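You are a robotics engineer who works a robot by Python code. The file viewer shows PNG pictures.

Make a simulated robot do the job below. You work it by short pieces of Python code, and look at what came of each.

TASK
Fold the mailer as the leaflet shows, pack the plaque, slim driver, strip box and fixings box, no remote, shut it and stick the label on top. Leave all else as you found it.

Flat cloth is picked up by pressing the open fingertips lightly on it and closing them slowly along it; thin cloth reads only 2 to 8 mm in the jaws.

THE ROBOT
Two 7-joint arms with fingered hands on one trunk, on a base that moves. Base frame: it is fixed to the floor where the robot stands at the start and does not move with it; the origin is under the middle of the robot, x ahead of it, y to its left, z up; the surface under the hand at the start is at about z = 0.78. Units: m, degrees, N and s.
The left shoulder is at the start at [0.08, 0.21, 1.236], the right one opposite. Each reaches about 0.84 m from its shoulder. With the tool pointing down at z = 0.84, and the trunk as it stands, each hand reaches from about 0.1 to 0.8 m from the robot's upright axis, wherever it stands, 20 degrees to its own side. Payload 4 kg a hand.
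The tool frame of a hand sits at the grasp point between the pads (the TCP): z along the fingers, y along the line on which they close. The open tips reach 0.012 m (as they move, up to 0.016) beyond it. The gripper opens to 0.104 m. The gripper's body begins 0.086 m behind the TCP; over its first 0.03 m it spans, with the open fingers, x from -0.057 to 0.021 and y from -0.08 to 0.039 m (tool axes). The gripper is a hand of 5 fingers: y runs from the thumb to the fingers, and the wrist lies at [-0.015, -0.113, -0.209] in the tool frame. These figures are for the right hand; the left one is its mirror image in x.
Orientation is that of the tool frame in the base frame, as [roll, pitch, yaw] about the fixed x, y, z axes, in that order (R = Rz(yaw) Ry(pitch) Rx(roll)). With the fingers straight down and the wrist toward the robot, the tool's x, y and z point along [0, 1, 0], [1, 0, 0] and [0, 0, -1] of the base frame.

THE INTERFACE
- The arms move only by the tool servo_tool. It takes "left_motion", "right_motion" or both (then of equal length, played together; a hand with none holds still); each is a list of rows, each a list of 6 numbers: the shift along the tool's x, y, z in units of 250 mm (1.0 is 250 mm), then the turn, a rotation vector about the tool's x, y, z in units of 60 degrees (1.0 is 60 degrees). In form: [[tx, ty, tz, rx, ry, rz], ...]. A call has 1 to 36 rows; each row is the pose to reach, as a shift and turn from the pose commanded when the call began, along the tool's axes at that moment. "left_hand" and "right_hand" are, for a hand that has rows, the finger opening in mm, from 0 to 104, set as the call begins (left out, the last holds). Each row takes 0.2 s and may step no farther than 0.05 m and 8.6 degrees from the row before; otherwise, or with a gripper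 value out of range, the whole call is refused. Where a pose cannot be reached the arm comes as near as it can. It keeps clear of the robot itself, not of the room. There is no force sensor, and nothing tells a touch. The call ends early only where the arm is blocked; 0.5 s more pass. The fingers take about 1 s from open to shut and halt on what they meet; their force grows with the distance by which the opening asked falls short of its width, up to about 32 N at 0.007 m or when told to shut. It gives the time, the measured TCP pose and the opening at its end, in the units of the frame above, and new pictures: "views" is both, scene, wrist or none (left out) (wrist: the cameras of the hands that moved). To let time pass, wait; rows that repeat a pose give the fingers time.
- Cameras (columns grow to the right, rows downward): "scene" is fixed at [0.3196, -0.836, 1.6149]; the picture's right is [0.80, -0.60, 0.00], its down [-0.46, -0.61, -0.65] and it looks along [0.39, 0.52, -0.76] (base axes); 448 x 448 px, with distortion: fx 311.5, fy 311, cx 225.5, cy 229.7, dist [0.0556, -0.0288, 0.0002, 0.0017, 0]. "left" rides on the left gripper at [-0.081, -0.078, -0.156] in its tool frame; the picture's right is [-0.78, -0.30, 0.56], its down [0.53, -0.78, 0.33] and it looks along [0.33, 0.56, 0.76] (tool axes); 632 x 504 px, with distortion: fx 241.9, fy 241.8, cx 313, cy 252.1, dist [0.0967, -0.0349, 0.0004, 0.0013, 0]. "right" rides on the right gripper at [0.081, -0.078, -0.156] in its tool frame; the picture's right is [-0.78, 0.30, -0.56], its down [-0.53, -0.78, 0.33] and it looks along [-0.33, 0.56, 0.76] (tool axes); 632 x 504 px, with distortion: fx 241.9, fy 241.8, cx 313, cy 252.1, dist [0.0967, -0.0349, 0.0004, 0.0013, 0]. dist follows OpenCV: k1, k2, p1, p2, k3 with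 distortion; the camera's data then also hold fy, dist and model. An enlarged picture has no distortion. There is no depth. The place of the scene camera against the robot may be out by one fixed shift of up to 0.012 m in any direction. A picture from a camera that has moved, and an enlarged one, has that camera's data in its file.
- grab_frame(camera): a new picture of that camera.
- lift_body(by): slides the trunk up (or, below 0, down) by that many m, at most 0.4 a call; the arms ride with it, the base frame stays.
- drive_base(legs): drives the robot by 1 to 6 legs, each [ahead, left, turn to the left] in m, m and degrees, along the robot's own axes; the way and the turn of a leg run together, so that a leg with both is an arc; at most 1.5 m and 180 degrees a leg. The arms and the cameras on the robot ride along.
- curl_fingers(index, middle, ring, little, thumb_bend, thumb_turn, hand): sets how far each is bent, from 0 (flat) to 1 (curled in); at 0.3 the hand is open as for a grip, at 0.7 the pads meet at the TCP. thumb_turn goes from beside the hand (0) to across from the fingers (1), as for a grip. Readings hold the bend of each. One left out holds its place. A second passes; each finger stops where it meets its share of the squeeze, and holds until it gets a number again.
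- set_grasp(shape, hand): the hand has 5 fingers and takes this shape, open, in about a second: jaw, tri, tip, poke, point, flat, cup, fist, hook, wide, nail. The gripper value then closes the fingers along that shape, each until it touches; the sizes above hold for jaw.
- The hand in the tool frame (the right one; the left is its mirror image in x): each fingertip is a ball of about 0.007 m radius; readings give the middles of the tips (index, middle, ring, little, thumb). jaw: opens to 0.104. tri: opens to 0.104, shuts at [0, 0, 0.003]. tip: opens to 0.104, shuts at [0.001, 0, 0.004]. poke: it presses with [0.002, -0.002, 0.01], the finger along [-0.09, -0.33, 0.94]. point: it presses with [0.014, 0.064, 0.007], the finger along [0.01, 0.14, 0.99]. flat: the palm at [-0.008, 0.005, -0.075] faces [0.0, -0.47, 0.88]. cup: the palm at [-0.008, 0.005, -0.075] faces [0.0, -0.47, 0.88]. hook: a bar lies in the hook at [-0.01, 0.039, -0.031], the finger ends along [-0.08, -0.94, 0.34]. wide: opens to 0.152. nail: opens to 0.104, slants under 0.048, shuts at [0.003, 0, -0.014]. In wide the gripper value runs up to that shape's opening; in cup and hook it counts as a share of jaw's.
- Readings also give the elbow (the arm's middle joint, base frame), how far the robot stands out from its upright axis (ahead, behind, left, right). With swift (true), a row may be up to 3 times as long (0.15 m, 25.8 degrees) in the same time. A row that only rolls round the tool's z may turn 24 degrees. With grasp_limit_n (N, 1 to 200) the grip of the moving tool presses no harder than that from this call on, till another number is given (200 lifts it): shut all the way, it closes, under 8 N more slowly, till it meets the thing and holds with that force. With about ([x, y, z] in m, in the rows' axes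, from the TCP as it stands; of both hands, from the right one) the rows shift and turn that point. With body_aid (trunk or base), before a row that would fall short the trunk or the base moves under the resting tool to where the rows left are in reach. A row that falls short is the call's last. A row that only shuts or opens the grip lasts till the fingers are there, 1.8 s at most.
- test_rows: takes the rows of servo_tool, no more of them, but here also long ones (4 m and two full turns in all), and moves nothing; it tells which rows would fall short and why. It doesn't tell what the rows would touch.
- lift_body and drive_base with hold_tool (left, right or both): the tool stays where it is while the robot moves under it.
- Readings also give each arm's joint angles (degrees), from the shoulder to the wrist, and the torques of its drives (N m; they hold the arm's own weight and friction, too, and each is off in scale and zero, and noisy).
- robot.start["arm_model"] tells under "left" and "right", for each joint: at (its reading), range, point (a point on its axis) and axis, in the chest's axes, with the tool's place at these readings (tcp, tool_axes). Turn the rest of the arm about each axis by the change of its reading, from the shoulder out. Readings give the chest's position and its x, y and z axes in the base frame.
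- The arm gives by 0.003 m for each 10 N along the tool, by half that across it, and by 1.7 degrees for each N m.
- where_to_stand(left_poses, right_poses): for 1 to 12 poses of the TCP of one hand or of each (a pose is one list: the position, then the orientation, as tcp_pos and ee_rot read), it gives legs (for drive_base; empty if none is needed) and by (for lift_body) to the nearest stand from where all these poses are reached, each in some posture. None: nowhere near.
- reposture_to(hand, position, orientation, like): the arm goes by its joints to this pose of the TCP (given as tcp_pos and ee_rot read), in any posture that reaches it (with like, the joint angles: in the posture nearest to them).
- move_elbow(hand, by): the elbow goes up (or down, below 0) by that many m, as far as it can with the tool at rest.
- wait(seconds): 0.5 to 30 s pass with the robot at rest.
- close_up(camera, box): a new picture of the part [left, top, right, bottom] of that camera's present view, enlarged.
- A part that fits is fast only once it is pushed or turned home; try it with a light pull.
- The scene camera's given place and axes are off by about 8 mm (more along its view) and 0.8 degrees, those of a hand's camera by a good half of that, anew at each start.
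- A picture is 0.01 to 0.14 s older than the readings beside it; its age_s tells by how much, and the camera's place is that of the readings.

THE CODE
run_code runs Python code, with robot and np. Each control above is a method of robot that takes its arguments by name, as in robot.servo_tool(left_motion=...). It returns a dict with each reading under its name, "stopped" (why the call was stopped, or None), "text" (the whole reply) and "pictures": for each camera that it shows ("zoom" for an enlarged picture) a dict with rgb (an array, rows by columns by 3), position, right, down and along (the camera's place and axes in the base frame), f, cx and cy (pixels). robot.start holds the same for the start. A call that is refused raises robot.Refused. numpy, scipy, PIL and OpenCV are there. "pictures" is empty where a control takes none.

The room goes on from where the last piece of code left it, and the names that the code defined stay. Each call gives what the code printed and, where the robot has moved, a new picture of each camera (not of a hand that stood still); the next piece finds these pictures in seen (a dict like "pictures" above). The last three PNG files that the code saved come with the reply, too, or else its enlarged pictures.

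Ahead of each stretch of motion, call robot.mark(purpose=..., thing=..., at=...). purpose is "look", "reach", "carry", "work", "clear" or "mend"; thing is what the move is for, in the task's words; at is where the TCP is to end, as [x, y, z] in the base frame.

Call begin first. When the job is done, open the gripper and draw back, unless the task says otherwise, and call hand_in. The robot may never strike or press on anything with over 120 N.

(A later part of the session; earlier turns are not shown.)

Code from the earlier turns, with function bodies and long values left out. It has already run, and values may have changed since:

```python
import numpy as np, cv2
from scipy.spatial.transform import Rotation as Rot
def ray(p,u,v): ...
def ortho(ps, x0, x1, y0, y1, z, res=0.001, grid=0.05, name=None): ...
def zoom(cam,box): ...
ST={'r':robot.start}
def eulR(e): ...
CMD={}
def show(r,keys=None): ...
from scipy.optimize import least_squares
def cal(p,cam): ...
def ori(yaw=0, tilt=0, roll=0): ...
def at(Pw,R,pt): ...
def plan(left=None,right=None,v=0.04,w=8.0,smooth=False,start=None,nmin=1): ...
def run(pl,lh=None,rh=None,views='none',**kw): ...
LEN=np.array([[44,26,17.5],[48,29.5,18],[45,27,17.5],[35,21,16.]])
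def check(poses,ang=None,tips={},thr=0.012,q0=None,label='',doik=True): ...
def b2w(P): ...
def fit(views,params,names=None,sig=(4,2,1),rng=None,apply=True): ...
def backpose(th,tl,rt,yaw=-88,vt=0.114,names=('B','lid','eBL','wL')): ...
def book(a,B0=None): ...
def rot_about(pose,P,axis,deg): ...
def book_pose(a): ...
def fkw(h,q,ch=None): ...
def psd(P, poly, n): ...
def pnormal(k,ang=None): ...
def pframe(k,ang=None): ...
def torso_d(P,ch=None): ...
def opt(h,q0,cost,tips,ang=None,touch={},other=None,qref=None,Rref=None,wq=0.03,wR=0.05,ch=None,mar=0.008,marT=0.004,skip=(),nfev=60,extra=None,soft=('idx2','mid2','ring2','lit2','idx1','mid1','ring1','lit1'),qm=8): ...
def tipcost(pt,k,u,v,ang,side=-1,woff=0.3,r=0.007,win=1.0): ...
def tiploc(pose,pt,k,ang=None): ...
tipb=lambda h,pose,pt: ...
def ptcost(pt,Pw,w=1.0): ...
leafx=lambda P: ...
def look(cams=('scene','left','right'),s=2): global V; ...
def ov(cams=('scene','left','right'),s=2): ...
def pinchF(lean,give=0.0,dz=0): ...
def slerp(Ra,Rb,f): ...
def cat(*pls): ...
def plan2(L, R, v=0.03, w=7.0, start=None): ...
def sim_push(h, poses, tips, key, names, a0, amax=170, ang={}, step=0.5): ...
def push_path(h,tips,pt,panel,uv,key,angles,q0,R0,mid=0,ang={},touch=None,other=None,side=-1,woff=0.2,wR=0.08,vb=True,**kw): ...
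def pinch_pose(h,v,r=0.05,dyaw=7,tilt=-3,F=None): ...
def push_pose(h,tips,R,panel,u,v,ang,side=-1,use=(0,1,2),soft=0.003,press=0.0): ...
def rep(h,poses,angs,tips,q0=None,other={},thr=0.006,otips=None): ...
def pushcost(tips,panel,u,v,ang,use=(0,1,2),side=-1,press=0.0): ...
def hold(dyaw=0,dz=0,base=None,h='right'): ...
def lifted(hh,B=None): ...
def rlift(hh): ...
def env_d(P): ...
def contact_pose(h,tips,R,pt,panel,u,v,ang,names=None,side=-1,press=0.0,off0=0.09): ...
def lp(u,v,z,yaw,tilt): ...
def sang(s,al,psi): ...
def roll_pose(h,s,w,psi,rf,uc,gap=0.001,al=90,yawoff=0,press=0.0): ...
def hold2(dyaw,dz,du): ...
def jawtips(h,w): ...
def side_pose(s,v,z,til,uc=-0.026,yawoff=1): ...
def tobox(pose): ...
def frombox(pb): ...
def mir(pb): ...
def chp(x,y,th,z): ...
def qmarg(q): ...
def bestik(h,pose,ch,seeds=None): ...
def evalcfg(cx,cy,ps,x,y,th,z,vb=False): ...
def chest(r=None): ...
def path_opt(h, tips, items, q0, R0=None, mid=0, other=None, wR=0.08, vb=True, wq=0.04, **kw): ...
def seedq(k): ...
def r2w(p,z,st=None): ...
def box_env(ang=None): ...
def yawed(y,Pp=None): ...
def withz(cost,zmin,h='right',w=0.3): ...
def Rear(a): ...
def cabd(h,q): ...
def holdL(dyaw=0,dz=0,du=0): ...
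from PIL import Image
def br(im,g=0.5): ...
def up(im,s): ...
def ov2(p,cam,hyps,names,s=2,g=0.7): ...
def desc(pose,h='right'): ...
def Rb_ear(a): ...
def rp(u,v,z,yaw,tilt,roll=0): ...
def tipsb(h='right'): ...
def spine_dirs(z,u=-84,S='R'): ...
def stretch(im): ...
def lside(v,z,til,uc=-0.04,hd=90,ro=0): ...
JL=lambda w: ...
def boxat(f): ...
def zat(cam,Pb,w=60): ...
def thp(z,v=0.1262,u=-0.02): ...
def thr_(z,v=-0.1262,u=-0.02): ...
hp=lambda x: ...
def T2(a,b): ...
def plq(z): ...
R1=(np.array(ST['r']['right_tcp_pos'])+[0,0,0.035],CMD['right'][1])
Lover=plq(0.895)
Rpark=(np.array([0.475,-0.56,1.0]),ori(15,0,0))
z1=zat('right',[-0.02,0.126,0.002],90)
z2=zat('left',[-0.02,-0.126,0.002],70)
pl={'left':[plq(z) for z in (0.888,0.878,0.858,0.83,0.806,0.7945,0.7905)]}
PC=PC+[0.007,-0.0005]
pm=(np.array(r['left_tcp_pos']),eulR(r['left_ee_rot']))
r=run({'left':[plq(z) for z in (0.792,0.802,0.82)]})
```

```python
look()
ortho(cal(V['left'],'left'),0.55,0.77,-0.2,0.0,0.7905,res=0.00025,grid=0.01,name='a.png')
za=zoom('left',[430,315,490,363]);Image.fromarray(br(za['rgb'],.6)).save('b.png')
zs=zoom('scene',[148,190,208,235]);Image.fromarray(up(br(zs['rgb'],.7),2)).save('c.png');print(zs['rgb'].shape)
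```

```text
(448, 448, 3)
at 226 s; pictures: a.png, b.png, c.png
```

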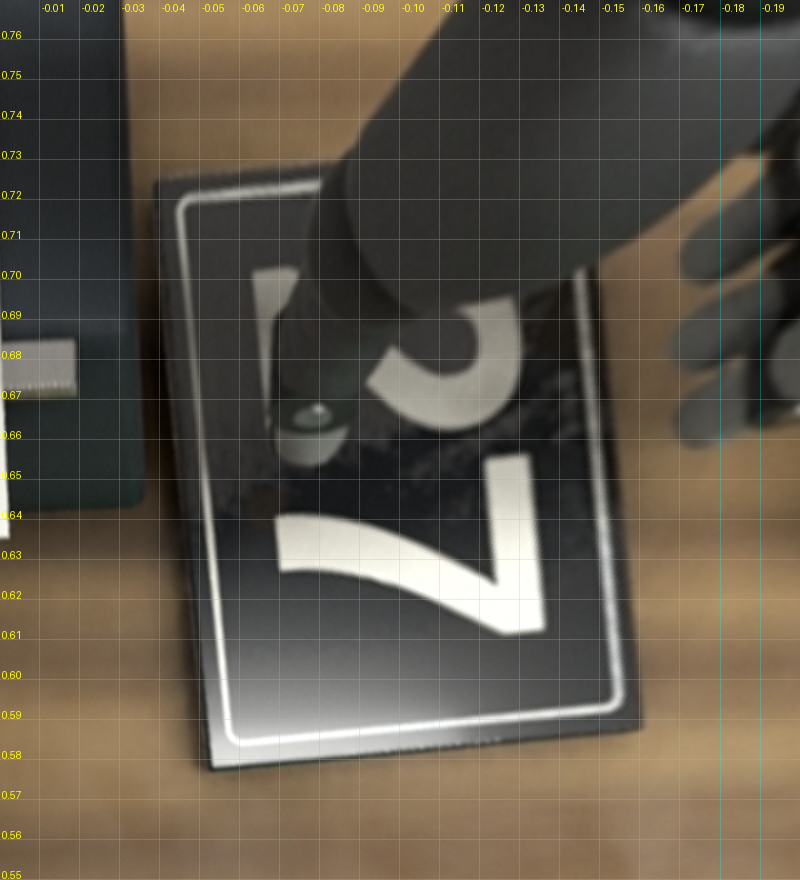

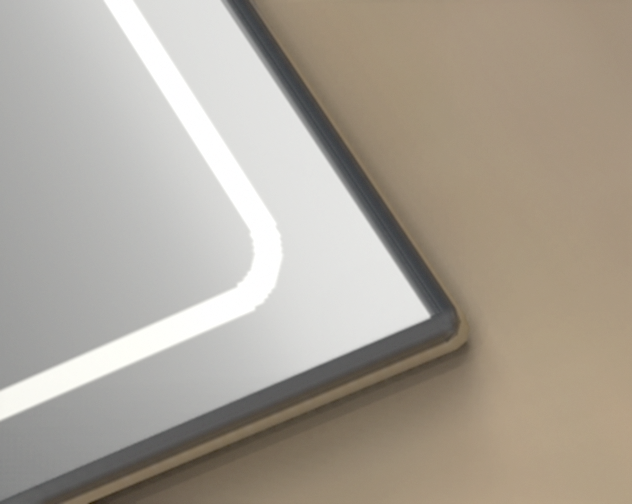

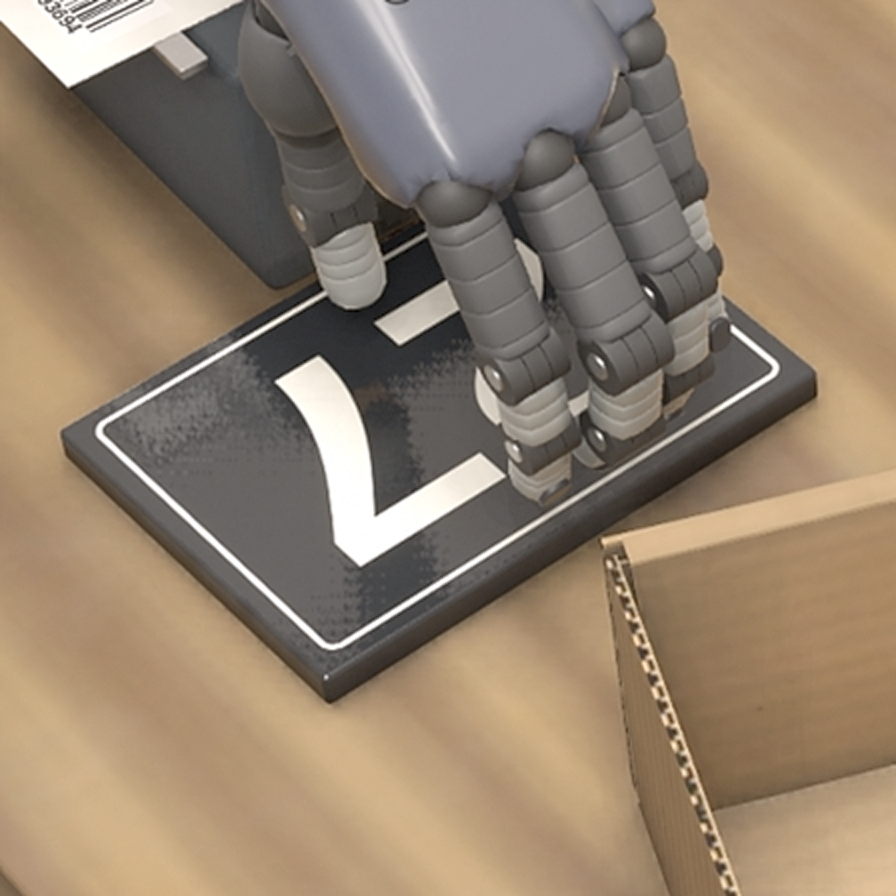

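```python
PY=5.5;Rp=ori(PY-90,0.7,0)
Rp=Rp@Rot.from_rotvec([0,np.radians(-3),0]).as_matrix()
T116=np.array([[-0.0057,0.066,-0.0015],[0.0106,0.066,-0.0005],[0.0277,0.0665,-0.0028],[0.0435,0.062,-0.0225],[0,-0.0655,-0.002]])
print((T116@Rp.T).round(4))
def thw(x,y,z): return at([x+0.0025,y-0.0005,z],Rp,T116[4])
W=[thw(0.636,-0.040,0.822),thw(0.631,-0.0372,0.815),thw(0.631,-0.0372,0.797),thw(0.631,-0.0372,0.7888),thw(0.632,-0.0515,0.7888),thw(0.638,-0.0485,0.7888),thw(0.6475,-0.0465,0.7888)]
for p in W: check({'left':p},None,{'left':T116},0.004,doik=False)
```

```text
[[ 0.0007 -0.0662  0.0026]
 [ 0.0169 -0.0647  0.0008]
 [ 0.0341 -0.0635  0.0022]
 [ 0.0503 -0.0572  0.0209]
 [-0.0062  0.0652  0.0012]]
 l.th1-disp -5
 l.th1-disp -8
 l.th1-disp -8; l.mid2-plaque -2
 l.mid2-table 0; l.th1-disp -8; l.mid2-plaque -7
 l.mid2-table 0; l.th1-plaque 1
 l.mid2-table 0; l.th1-disp 4; l.th1-plaque 3
 l.mid2-table 0; l.th1-disp 2; l.idx2-plaque 3
at 226 s; pictures: none, as the robot has not moved
```

```python
robot.mark(purpose='mend',thing='plaque',at=W[-1][0].round(3).tolist())
r=run({'left':[W[0],W[0],W[1],W[1],W[2],W[3]]},lh=117)
def tipsw(h='left'):
    r=ST['r'];pm=(np.array(r[h+'_tcp_pos']),eulR(r[h+'_ee_rot']));return np.array([pm[0]+pm[1]@np.array(t) for t in r[h+'_fingertips']]).round(4)
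print(tipsw())
if abs(r['left_grip_width']-0.117)<0.006 and tipsw()[4,2]<0.791:
    r=run(plan(left=W[4:],v=0.007));print(tipsw())
look();ortho(cal(V['left'],'left'),0.55,0.77,-0.2,0.0,0.7905,res=0.00025,grid=0.01,name='a.png')
zs=zoom('scene',[148,185,208,235]);Image.fromarray(up(br(zs['rgb'],.7),2)).save('c.png')
```

```text
t 227.7 stopped None
left tcp [0.6376, -0.1027, 0.7877] rot [179.0, 2.9, 5.7] w 0.1126 elbow [0.4025, 0.1175, 1.1339] q [85.0, 31.9, -104.3, 62.4, 82.0, -53.0, -89.7]
right tcp [0.4737, -0.559, 0.9995] rot [179.8, 0.4, 105.0] w 0.05 elbow [0.1183, -0.4647, 1.1075] q [-45.4, -18.3, 62.9, 116.2, 42.6, -79.6, -43.9]
base [0.2141, -0.2123, -19.1] chest [0.2133, -0.2099, 1.3865]
 err left [-2.1  0.2  0.1] 0.4 tau [-0.49, 3.9, 1.45, 3.32, 0.9, -0.1, -0.03]
["left joints allow a turn about the tool's z of: [120.0, -40.0]"]
[[ 0.6373 -0.1659  0.7877]
 [ 0.6552 -0.1658  0.7869]
 [ 0.6724 -0.1652  0.7901]
 [ 0.6878 -0.1604  0.8093]
 [ 0.6312 -0.0367  0.7885]]
t 229.5 stopped None
left tcp [0.6544, -0.1123, 0.7867] rot [179.0, 2.9, 5.6] w 0.114 elbow [0.4207, 0.1117, 1.1349] q [78.6, 32.1, -99.7, 59.3, 83.0, -52.8, -89.4]
right tcp [0.4737, -0.5594, 0.9994] rot [179.8, 0.4, 105.0] w 0.05 elbow [0.1183, -0.4647, 1.1075] q [-45.4, -18.3, 62.9, 116.2, 42.6, -79.7, -43.9]
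base [0.2141, -0.2123, -19.1] chest [0.2136, -0.2104, 1.3864]
 err left [-1.8 -0.1 -0.9] 0.35 tau [0.06, 5.4, 1.9, 3.2, 0.64, -0.11, -0.04]
["left joints allow a turn about the tool's z of: [110.0, -40.0]"]
[[ 0.6554 -0.1772  0.787 ]
 [ 0.6713 -0.177   0.7876]
 [ 0.6891 -0.1749  0.7891]
 [ 0.7046 -0.1711  0.8093]
 [ 0.6481 -0.0463  0.7875]]
at 230 s; pictures: scene, left, a.png, c.png
```

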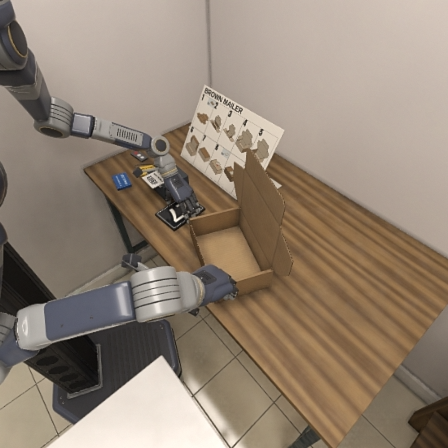

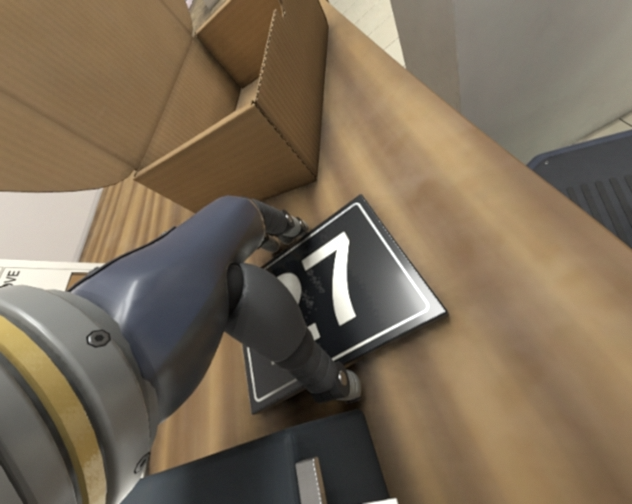

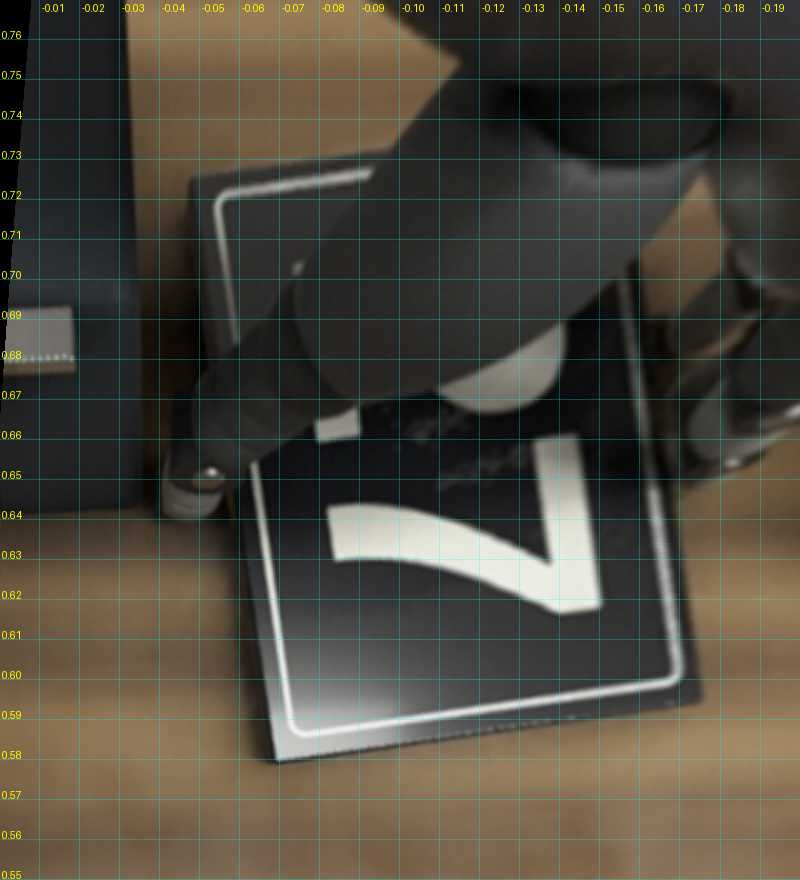

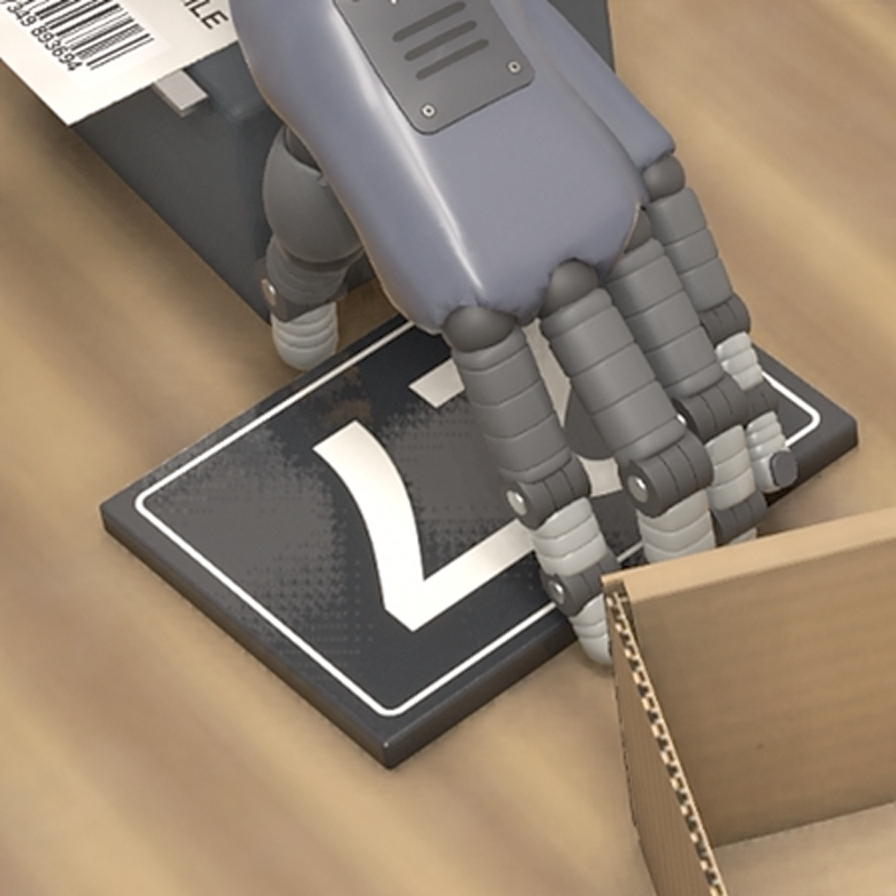

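```python
Pg=rot_about(CMD['left'],CMD['left'][0],np.array([0,0,1.]),2.6);Pg=(Pg[0]+[0.001,0,0.0018],Pg[1])
r=run({'left':[Pg]})
r=run({'left':[Pg]},lh=0,grasp_limit_n=22)
print(tipsw(),r['left_fingertips'],r['left_bend'])
za=zoom('left',[290,345,390,425]);zb=zoom('left',[245,185,345,265]);Image.fromarray(np.hstack([br(za['rgb'],.6),br(zb['rgb'],.6)])).save('a.png')
```

```text
t 230.2 stopped None
left tcp [0.6541, -0.1097, 0.7885] rot [179.4, 3.2, 8.0] w 0.1137 elbow [0.4171, 0.1173, 1.1366] q [80.1, 32.6, -101.6, 60.8, 82.9, -51.3, -86.2]
right tcp [0.4736, -0.56, 1.0003] rot [179.8, 0.4, 105.0] w 0.05 elbow [0.1208, -0.4648, 1.1022] q [-45.5, -18.1, 63.1, 116.4, 42.6, -79.9, -43.8]
base [0.2141, -0.2123, -19.1] chest [0.2141, -0.2109, 1.3845]
 err left [-3.1  2.5 -0.9] 0.23 tau [-0.55, 5.84, 2.22, 3.54, 0.89, 0.0, 0.02]
["left joints allow a turn about the tool's z of: [120.0, -40.0]"]
t 231.1 stopped None
left tcp [0.6548, -0.1131, 0.7898] rot [179.0, 3.0, 7.8] w 0.1094 elbow [0.4186, 0.1128, 1.1364] q [80.1, 32.6, -101.3, 60.8, 83.3, -51.5, -86.8]
right tcp [0.4734, -0.5604, 1.0] rot [179.8, 0.4, 105.0] w 0.05 elbow [0.1208, -0.4648, 1.1022] q [-45.5, -18.1, 63.1, 116.3, 42.6, -79.9, -43.8]
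base [0.2141, -0.2123, -19.1] chest [0.2138, -0.2113, 1.3846]
 err left [-2.4 -0.9  0.4] 0.39 tau [0.13, 5.24, 2.13, 1.96, 0.25, -0.08, -0.05]
["left joints allow a turn about the tool's z of: [120.0, -40.0]"]
[[ 0.6561 -0.1716  0.7883]
 [ 0.6738 -0.1708  0.7869]
 [ 0.6907 -0.1662  0.7889]
 [ 0.706  -0.1634  0.8071]
 [ 0.6459 -0.0474  0.7906]] [[-0.0066, 0.0581, 0.0029], [0.0111, 0.0597, 0.0034], [0.0284, 0.0575, 0.0004], [0.0429, 0.0571, -0.0186], [0.0001, -0.0663, -0.002]] [0.3, 0.3, 0.32, 0.31, 0.17, 0.97]
at 231 s; pictures: scene, left, a.png
```

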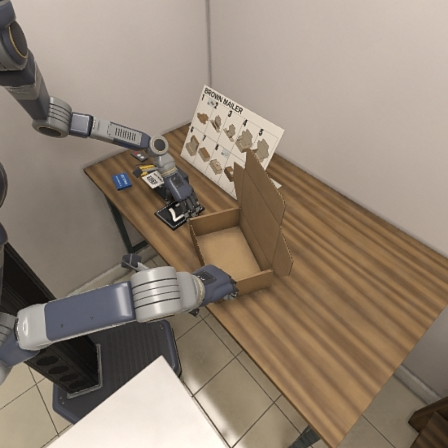

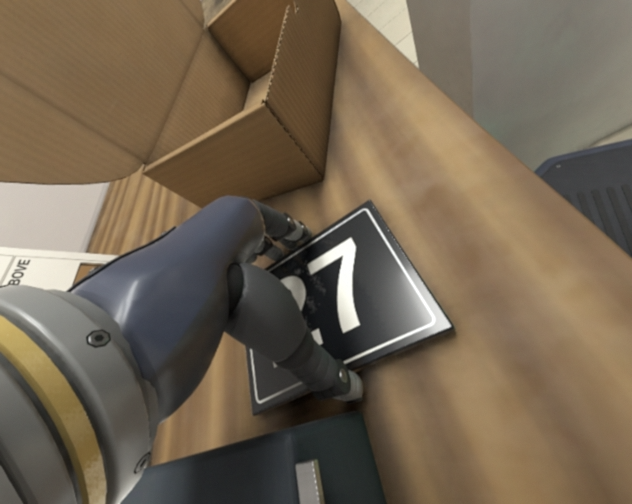

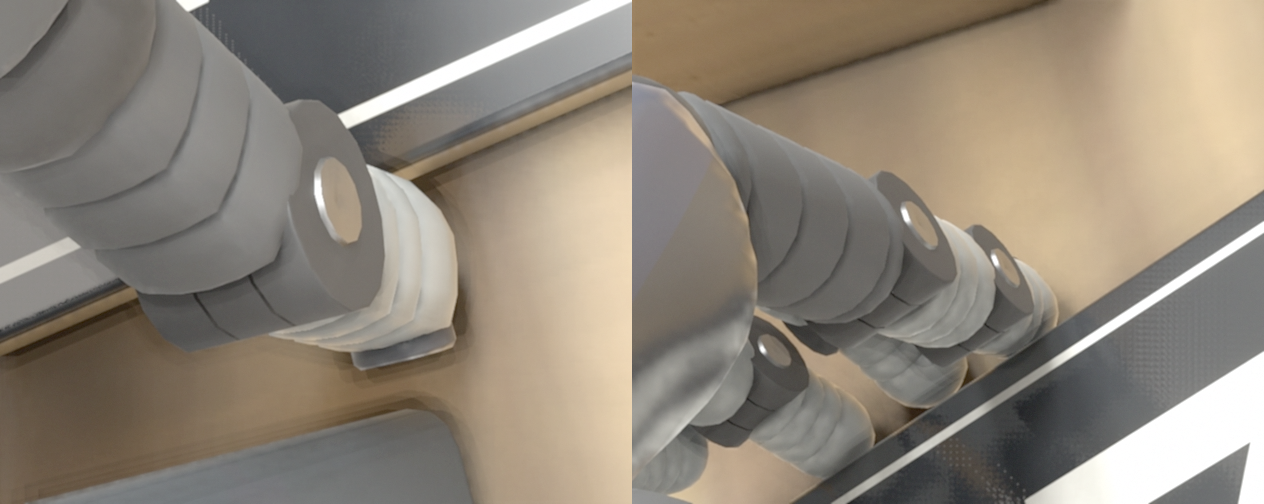

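```python
pm=(np.array(r['left_tcp_pos']),eulR(r['left_ee_rot']))
def tx(z,px,x):
    q=cal(z,'left');d=pm[1].T@ray(q,*px);o=pm[1].T@(q['position']-pm[0]);return (o+d*(x-o[0])/d[0]).round(4)
for x in (-0.007,-0.009): print('thumb IP',tx(za,(338,198),x))
for x in (-0.0125,-0.0145): print('idx DIP',tx(zb,(373,267),x),'PIP',tx(zb,(286,225),x-0.001))
print(LEN)
```

```text
thumb IP [-0.007  -0.062  -0.0186]
thumb IP [-0.009  -0.0626 -0.0225]
idx DIP [-0.0125  0.0535 -0.0104] PIP [-0.0135  0.0467 -0.0329]
idx DIP [-0.0145  0.0493 -0.015 ] PIP [-0.0155  0.0427 -0.0368]
[[44.  26.  17.5]
 [48.  29.5 18. ]
 [45.  27.  17.5]
 [35.  21.  16. ]]
at 231 s; pictures: none, as the robot has not moved
```

```python
ft=pm[0]+pm[1]@np.array([0.011,0.059,0.003])
Pg2=rot_about(Pg,ft,Pg[1][:,0],0)
ax=Pg[1][:,0]
for sgn in (1,-1):
    c=rot_about(Pg,ft,ax,sgn*1.6)
    if (c[0]+c[1]@[0,-0.066,0])[2]<(Pg[0]+Pg[1]@[0,-0.066,0])[2]: Pg2=c
Pg2=(Pg2[0]+[0,0.002,-0.0005],Pg2[1])
r=run({'left':[Pg2,Pg2]});print(tipsw(),r['left_fingertips'],r['left_bend'])
r=run({'left':[(Pg2[0]+[0,0,d],Pg2[1]) for d in (0.002,0.005,0.009)]});print(tipsw(),r['left_fingertips'],r['left_bend'])
za=zoom('left',[290,345,390,425]);zb=zoom('left',[245,185,345,265]);Image.fromarray(np.hstack([br(za['rgb'],.6),br(zb['rgb'],.6)])).save('a.png')
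zs=zoom('scene',[148,185,208,235]);Image.fromarray(up(br(zs['rgb'],.7),2)).save('c.png')
```

```text
t 232.0 stopped None
left tcp [0.6552, -0.11, 0.7896] rot [177.8, 2.9, 8.1] w 0.1064 elbow [0.4129, 0.1142, 1.1336] q [81.1, 32.1, -100.8, 60.1, 84.4, -52.0, -89.1]
right tcp [0.4733, -0.5603, 1.0] rot [179.8, 0.4, 105.0] w 0.05 elbow [0.1208, -0.4648, 1.1022] q [-45.5, -18.1, 63.2, 116.2, 42.5, -79.9, -43.9]
base [0.2141, -0.2123, -19.1] chest [0.2128, -0.2118, 1.3846]
 err left [-1.9  0.2  2.4] 0.15 tau [-0.75, 5.21, 1.28, 2.08, 0.18, 0.22, 0.05]
["left joints allow a turn about the tool's z of: [110.0, -40.0]"]
[[ 0.6568 -0.1685  0.7893]
 [ 0.6746 -0.1662  0.7881]
 [ 0.6924 -0.1635  0.7911]
 [ 0.7077 -0.1578  0.8072]
 [ 0.6453 -0.0478  0.7866]] [[-0.0066, 0.0581, 0.0029], [0.0113, 0.0583, 0.0032], [0.0292, 0.0583, -0.0007], [0.0443, 0.0554, -0.0178], [-0.0009, -0.063, 0.0006]] [0.31, 0.31, 0.31, 0.33, 0.38, 0.97]
t 233.1 stopped None
left tcp [0.653, -0.109, 0.7948] rot [177.7, 2.8, 8.2] w 0.0981 elbow [0.4113, 0.118, 1.1327] q [82.6, 32.3, -101.6, 61.8, 83.8, -52.4, -88.1]
right tcp [0.4735, -0.56, 1.0004] rot [179.8, 0.4, 105.0] w 0.05 elbow [0.1208, -0.4648, 1.1022] q [-45.4, -18.2, 63.1, 116.4, 42.6, -79.9, -43.8]
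base [0.2141, -0.2123, -19.1] chest [0.2144, -0.2109, 1.3852]
 err left [-4.1  1.2 -1.4] 0.24 tau [0.1, 6.13, 2.37, 4.44, 1.39, -0.12, 0.02]
["left joints allow a turn about the tool's z of: [120.0, -40.0]"]
[[ 0.6547 -0.1675  0.7946]
 [ 0.6725 -0.1652  0.7934]
 [ 0.6891 -0.1624  0.7949]
 [ 0.7047 -0.1577  0.8136]
 [ 0.6429 -0.048   0.7913]] [[-0.0066, 0.0581, 0.0029], [0.0113, 0.0583, 0.0032], [0.0281, 0.058, 0.0009], [0.0433, 0.0564, -0.0187], [-0.0011, -0.0619, 0.0011]] [0.31, 0.31, 0.31, 0.32, 0.36, 0.97]
at 233 s; pictures: scene, left, a.png, c.png
```

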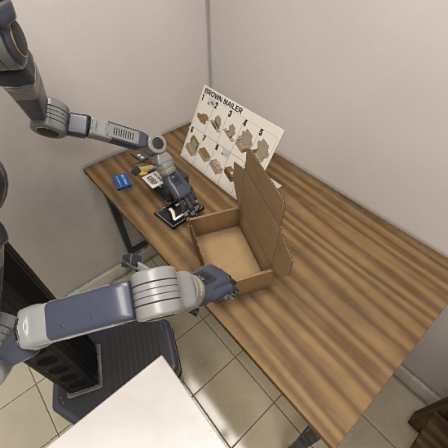

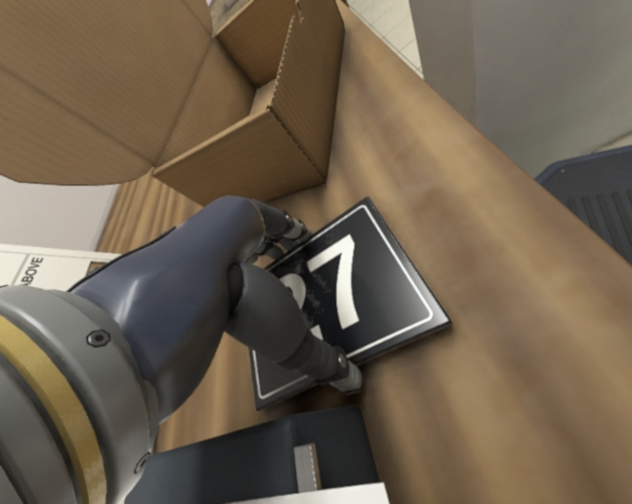

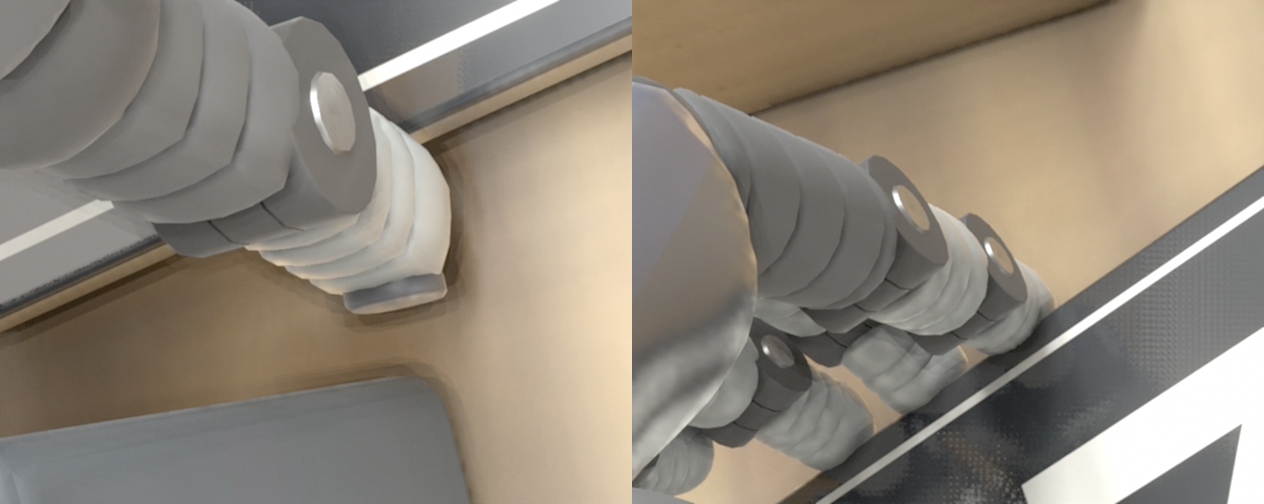

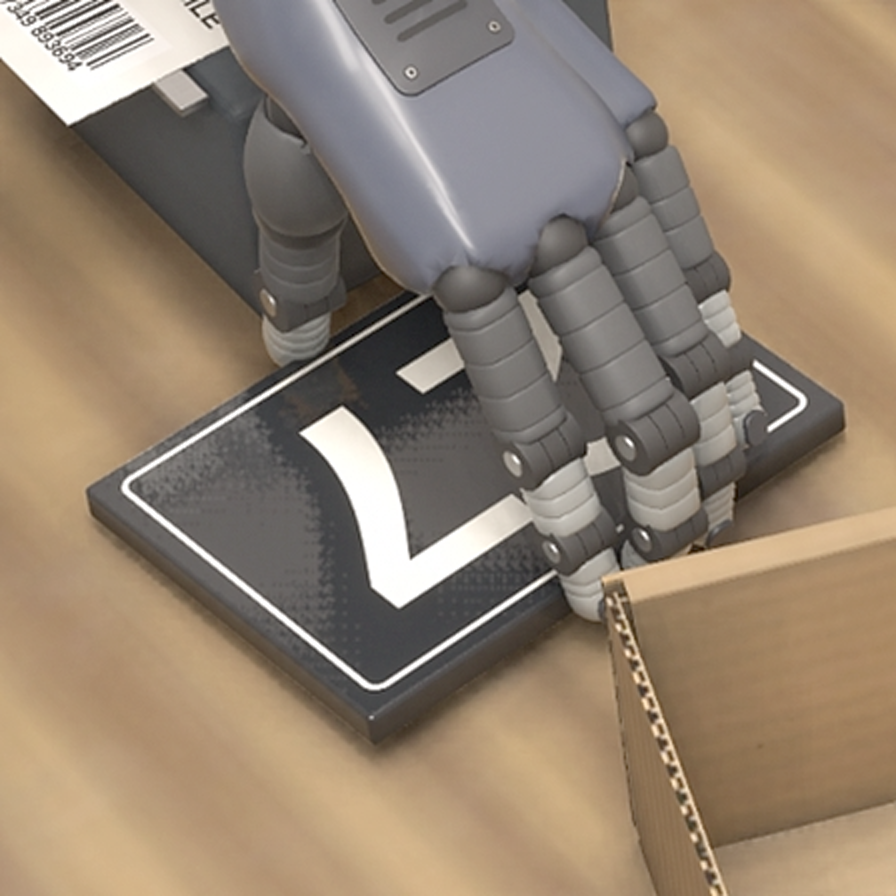

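```python
def corners(): return [zoom('left',b)['rgb'] for b in ([420,295,470,335],[345,185,395,225],[245,380,295,420])]
C0=corners()
r=run({'left':[(Pg2[0]+[0,0,d],Pg2[1]) for d in (0.013,0.019)]});print(tipsw(),r['left_fingertips'],r['left_bend'])
C1=corners()
Image.fromarray(np.vstack([np.hstack([cv2.resize(br(c,.6),None,fx=.66,fy=.66) for c in C]) for C in (C0,C1)])).save('a.png')
zs=zoom('scene',[148,185,208,235]);Image.fromarray(up(br(zs['rgb'],.7),2)).save('c.png')
```

```text
t 234.1 stopped None
left tcp [0.6542, -0.1085, 0.8054] rot [177.7, 2.8, 8.2] w 0.0978 elbow [0.4094, 0.1195, 1.1331] q [84.1, 33.0, -102.5, 64.5, 82.9, -53.2, -86.1]
right tcp [0.4737, -0.5601, 1.0002] rot [179.8, 0.4, 105.0] w 0.05 elbow [0.1193, -0.4649, 1.1049] q [-45.4, -18.2, 63.1, 116.4, 42.6, -79.9, -43.8]
base [0.2141, -0.2123, -19.1] chest [0.2146, -0.2109, 1.3853]
 err left [-2.9  1.7 -0.8] 0.24 tau [-1.01, 5.81, 2.64, 3.81, 1.44, -0.12, -0.02]
["left joints allow a turn about the tool's z of: [120.0, -40.0]"]
[[ 0.6571 -0.1655  0.8049]
 [ 0.6727 -0.1646  0.8038]
 [ 0.6908 -0.162   0.8061]
 [ 0.7057 -0.1588  0.8254]
 [ 0.6441 -0.0475  0.8019]] [[-0.0052, 0.0568, 0.003], [0.0104, 0.0581, 0.0034], [0.0285, 0.0582, 0.0002], [0.0428, 0.058, -0.0198], [-0.0011, -0.0619, 0.0011]] [0.31, 0.31, 0.31, 0.3, 0.36, 0.97]
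at 234 s; pictures: scene, left, a.png, c.png
```

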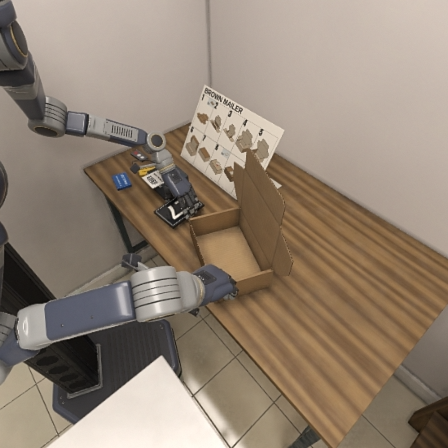

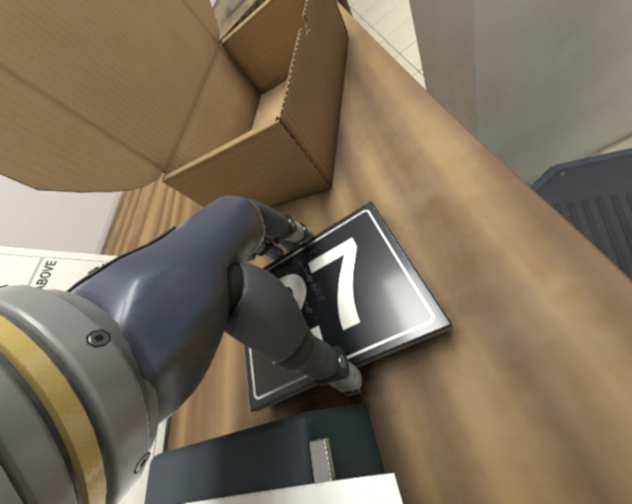

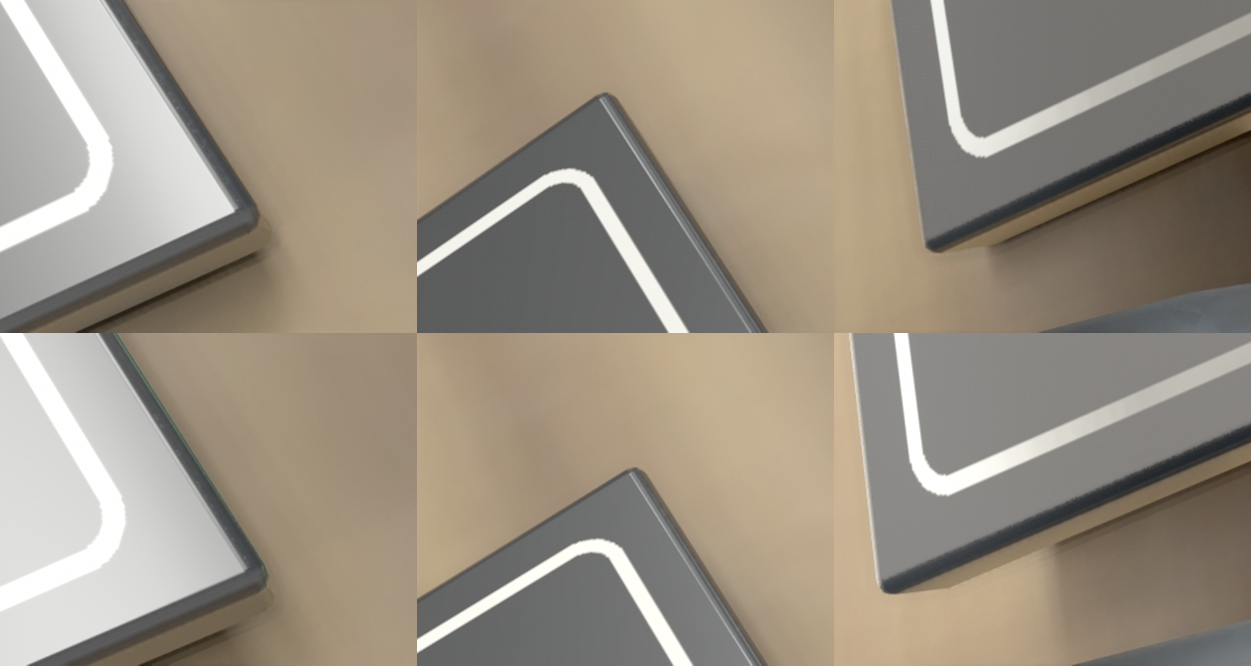

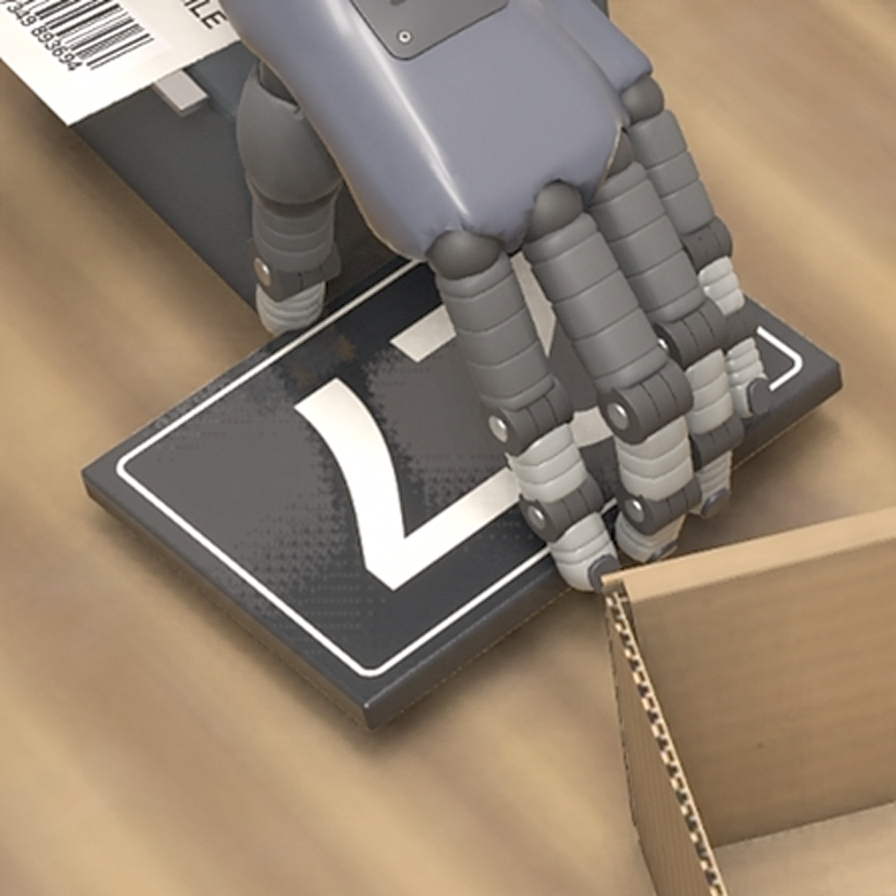

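```python
r=robot.wait(seconds=0.6);show(r);print(r['left_fingertips'],r['left_bend'])
C2=corners()
Image.fromarray(np.vstack([np.hstack([cv2.resize(br(c,.6),None,fx=.66,fy=.66) for c in C]) for C in (C1,C2)])).save('a.png')
zs=zoom('scene',[148,185,208,235]);Image.fromarray(up(br(zs['rgb'],.7),2)).save('c.png')
look();zr=zoom('right',[0,0,160,90]);Image.fromarray(up(br(zr['rgb'],.7),2)).save('b.png')
```

```text
t 234.7 stopped None
left tcp [0.6542, -0.1084, 0.8053] rot [177.7, 2.8, 8.2] w 0.0978 elbow [0.4094, 0.1195, 1.1331] q [84.0, 33.0, -102.5, 64.4, 82.9, -53.2, -86.1]
right tcp [0.4737, -0.56, 1.0002] rot [179.8, 0.4, 105.0] w 0.05 elbow [0.1193, -0.4649, 1.1049] q [-45.4, -18.2, 63.1, 116.4, 42.6, -79.9, -43.8]
base [0.2141, -0.2123, -19.1] chest [0.2146, -0.2109, 1.3853]
[[-0.0052, 0.0568, 0.003], [0.0104, 0.0581, 0.0034], [0.0285, 0.0582, 0.0002], [0.0428, 0.058, -0.0198], [-0.0011, -0.0619, 0.0011]] [0.31, 0.31, 0.31, 0.3, 0.36, 0.97]
at 235 s; pictures: scene, a.png, c.png, b.png
```

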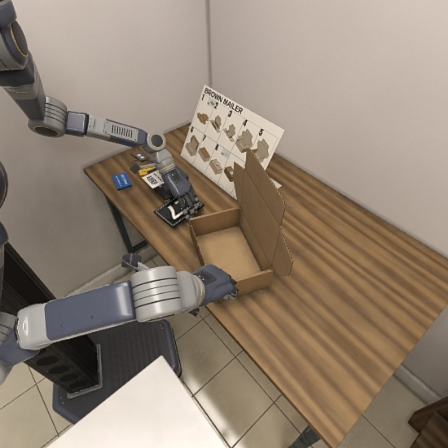

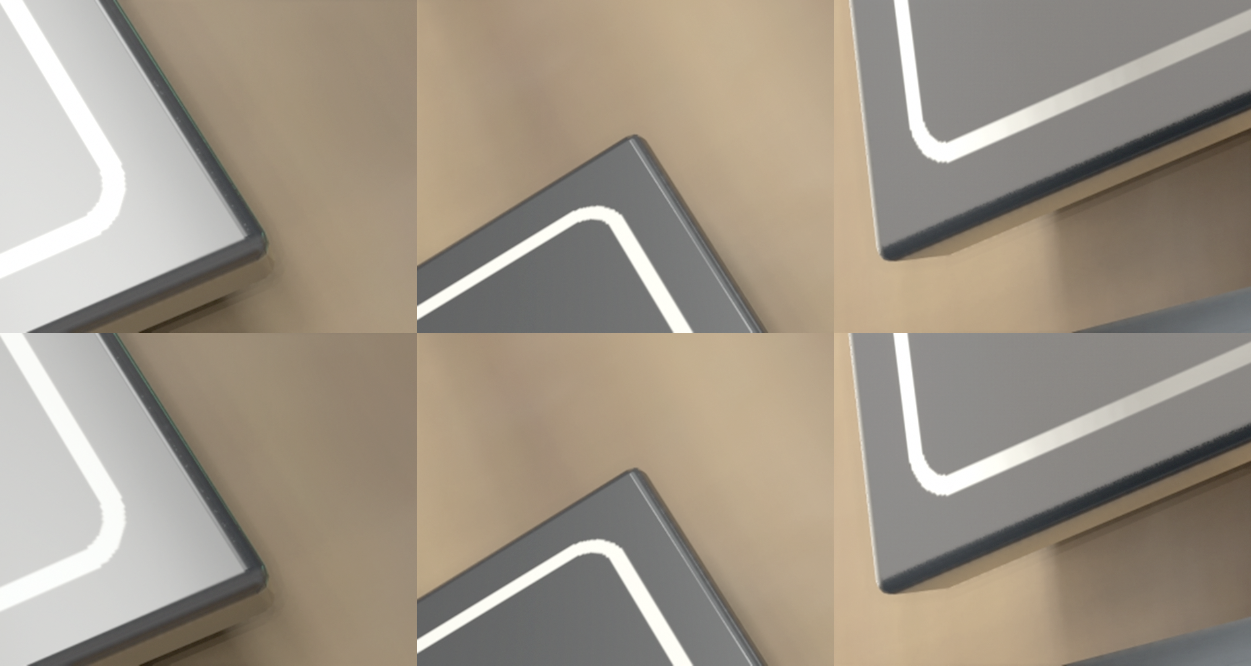

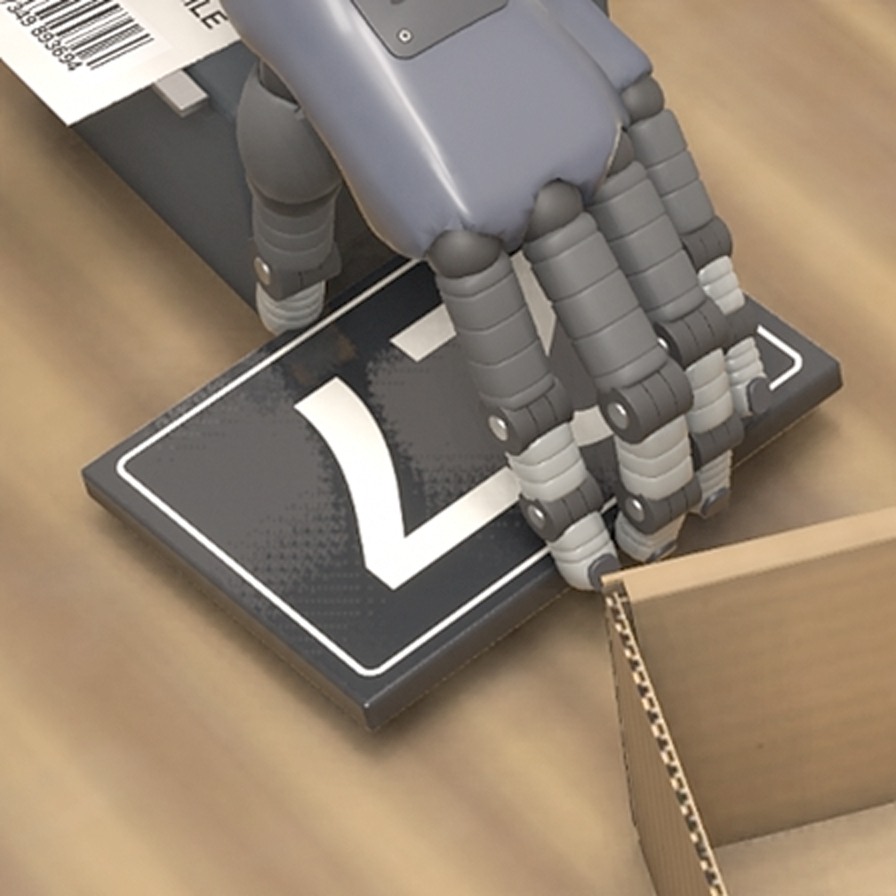

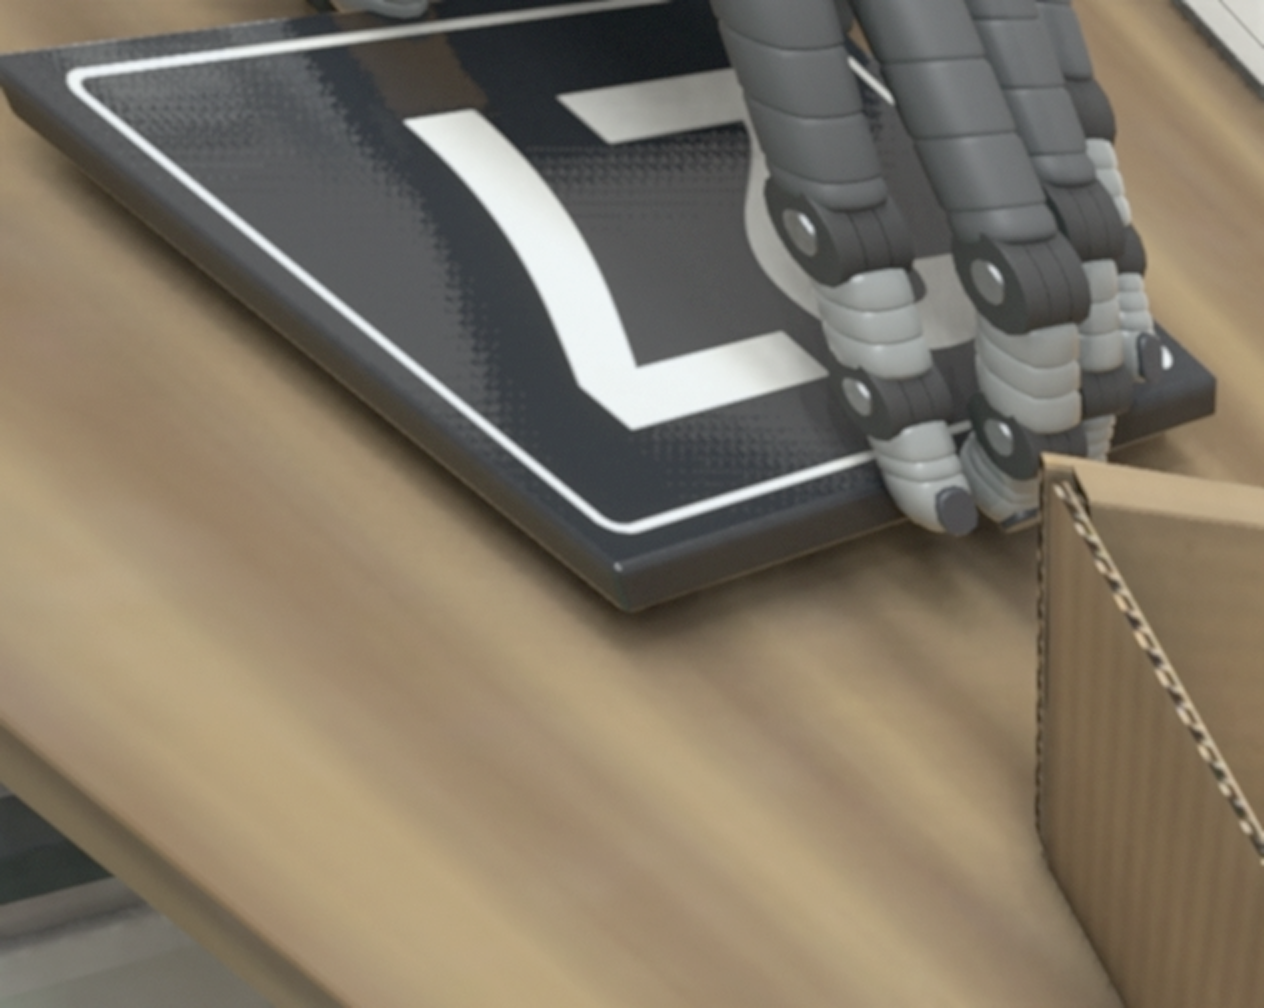

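```python
ZL=[zoom('left',b) for b in ([420,295,470,335],[345,185,395,225],[245,380,295,420])]
hl,hw=0.073,0.053
obs=[(cal(ZL[0],'left'),(245/.66,235/.66),(-hl,hw)),(cal(ZL[1],'left'),((631-417)/.66,139/.66),(-hl,-hw)),(cal(ZL[2],'left'),((884-834)/.66,249/.66),(hl,hw)),
(cal(zr,'right'),(hp(621),hp(565)),(-hl,-hw)),(cal(zr,'right'),(hp(1211),hp(376)),(hl,-hw)),(cal(zs,'scene'),(hp(366),hp(703)),(-hl,-hw)),(cal(zs,'scene'),(hp(84),hp(468)),(-hl,hw)),(cal(zs,'scene'),(hp(837),hp(362)),(hl,-hw))]
def res(x):
    R=Rot.from_euler('xyz',x[3:],degrees=True).as_matrix();o=[]
    for i,(q,px,c) in enumerate(obs): o+=list(np.cross(ray(q,*px),x[:3]+R@[c[0],c[1],0]-q['position'])*1000*(1 if i<3 else 0.4))
    return o
s=least_squares(res,[0.657,-0.107,0.805,0,0,8],x_scale=[.001]*3+[1]*3);print(s.x,np.linalg.norm(np.array(s.fun).reshape(-1,3),axis=1).round(1))
RQ=Rot.from_euler('xyz',s.x[3:],degrees=True).as_matrix();print([(s.x[:3]+RQ@[a*hl,b*hw,-0.0095]).round(4) for a in (-1,1) for b in (-1,1)])
pm=(np.array(r['left_tcp_pos']),eulR(r['left_ee_rot']))
PQt=pm[1].T@(s.x[:3]-pm[0]);RQt=pm[1].T@RQ;print(PQt,RQt)
```

```text
[ 0.6587 -0.1064  0.8036 -0.111  -2.4778  8.216 ] [0.6 0.7 0.8 1.  1.3 0.5 0.6 0.5]
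[array([ 0.5945, -0.1692,  0.7911]), array([ 0.5793, -0.0643,  0.7909]), array([ 0.7388, -0.1484,  0.7974]), array([ 0.7237, -0.0435,  0.7972])]
[ 0.0048 -0.0014  0.0014] [[ 0.9958 -0.0001 -0.092 ]
 [ 0.0034 -0.9993  0.038 ]
 [-0.0919 -0.0382 -0.995 ]]
at 235 s; pictures: 759_zoom.png, 760_zoom.png, 761_zoom.png
```

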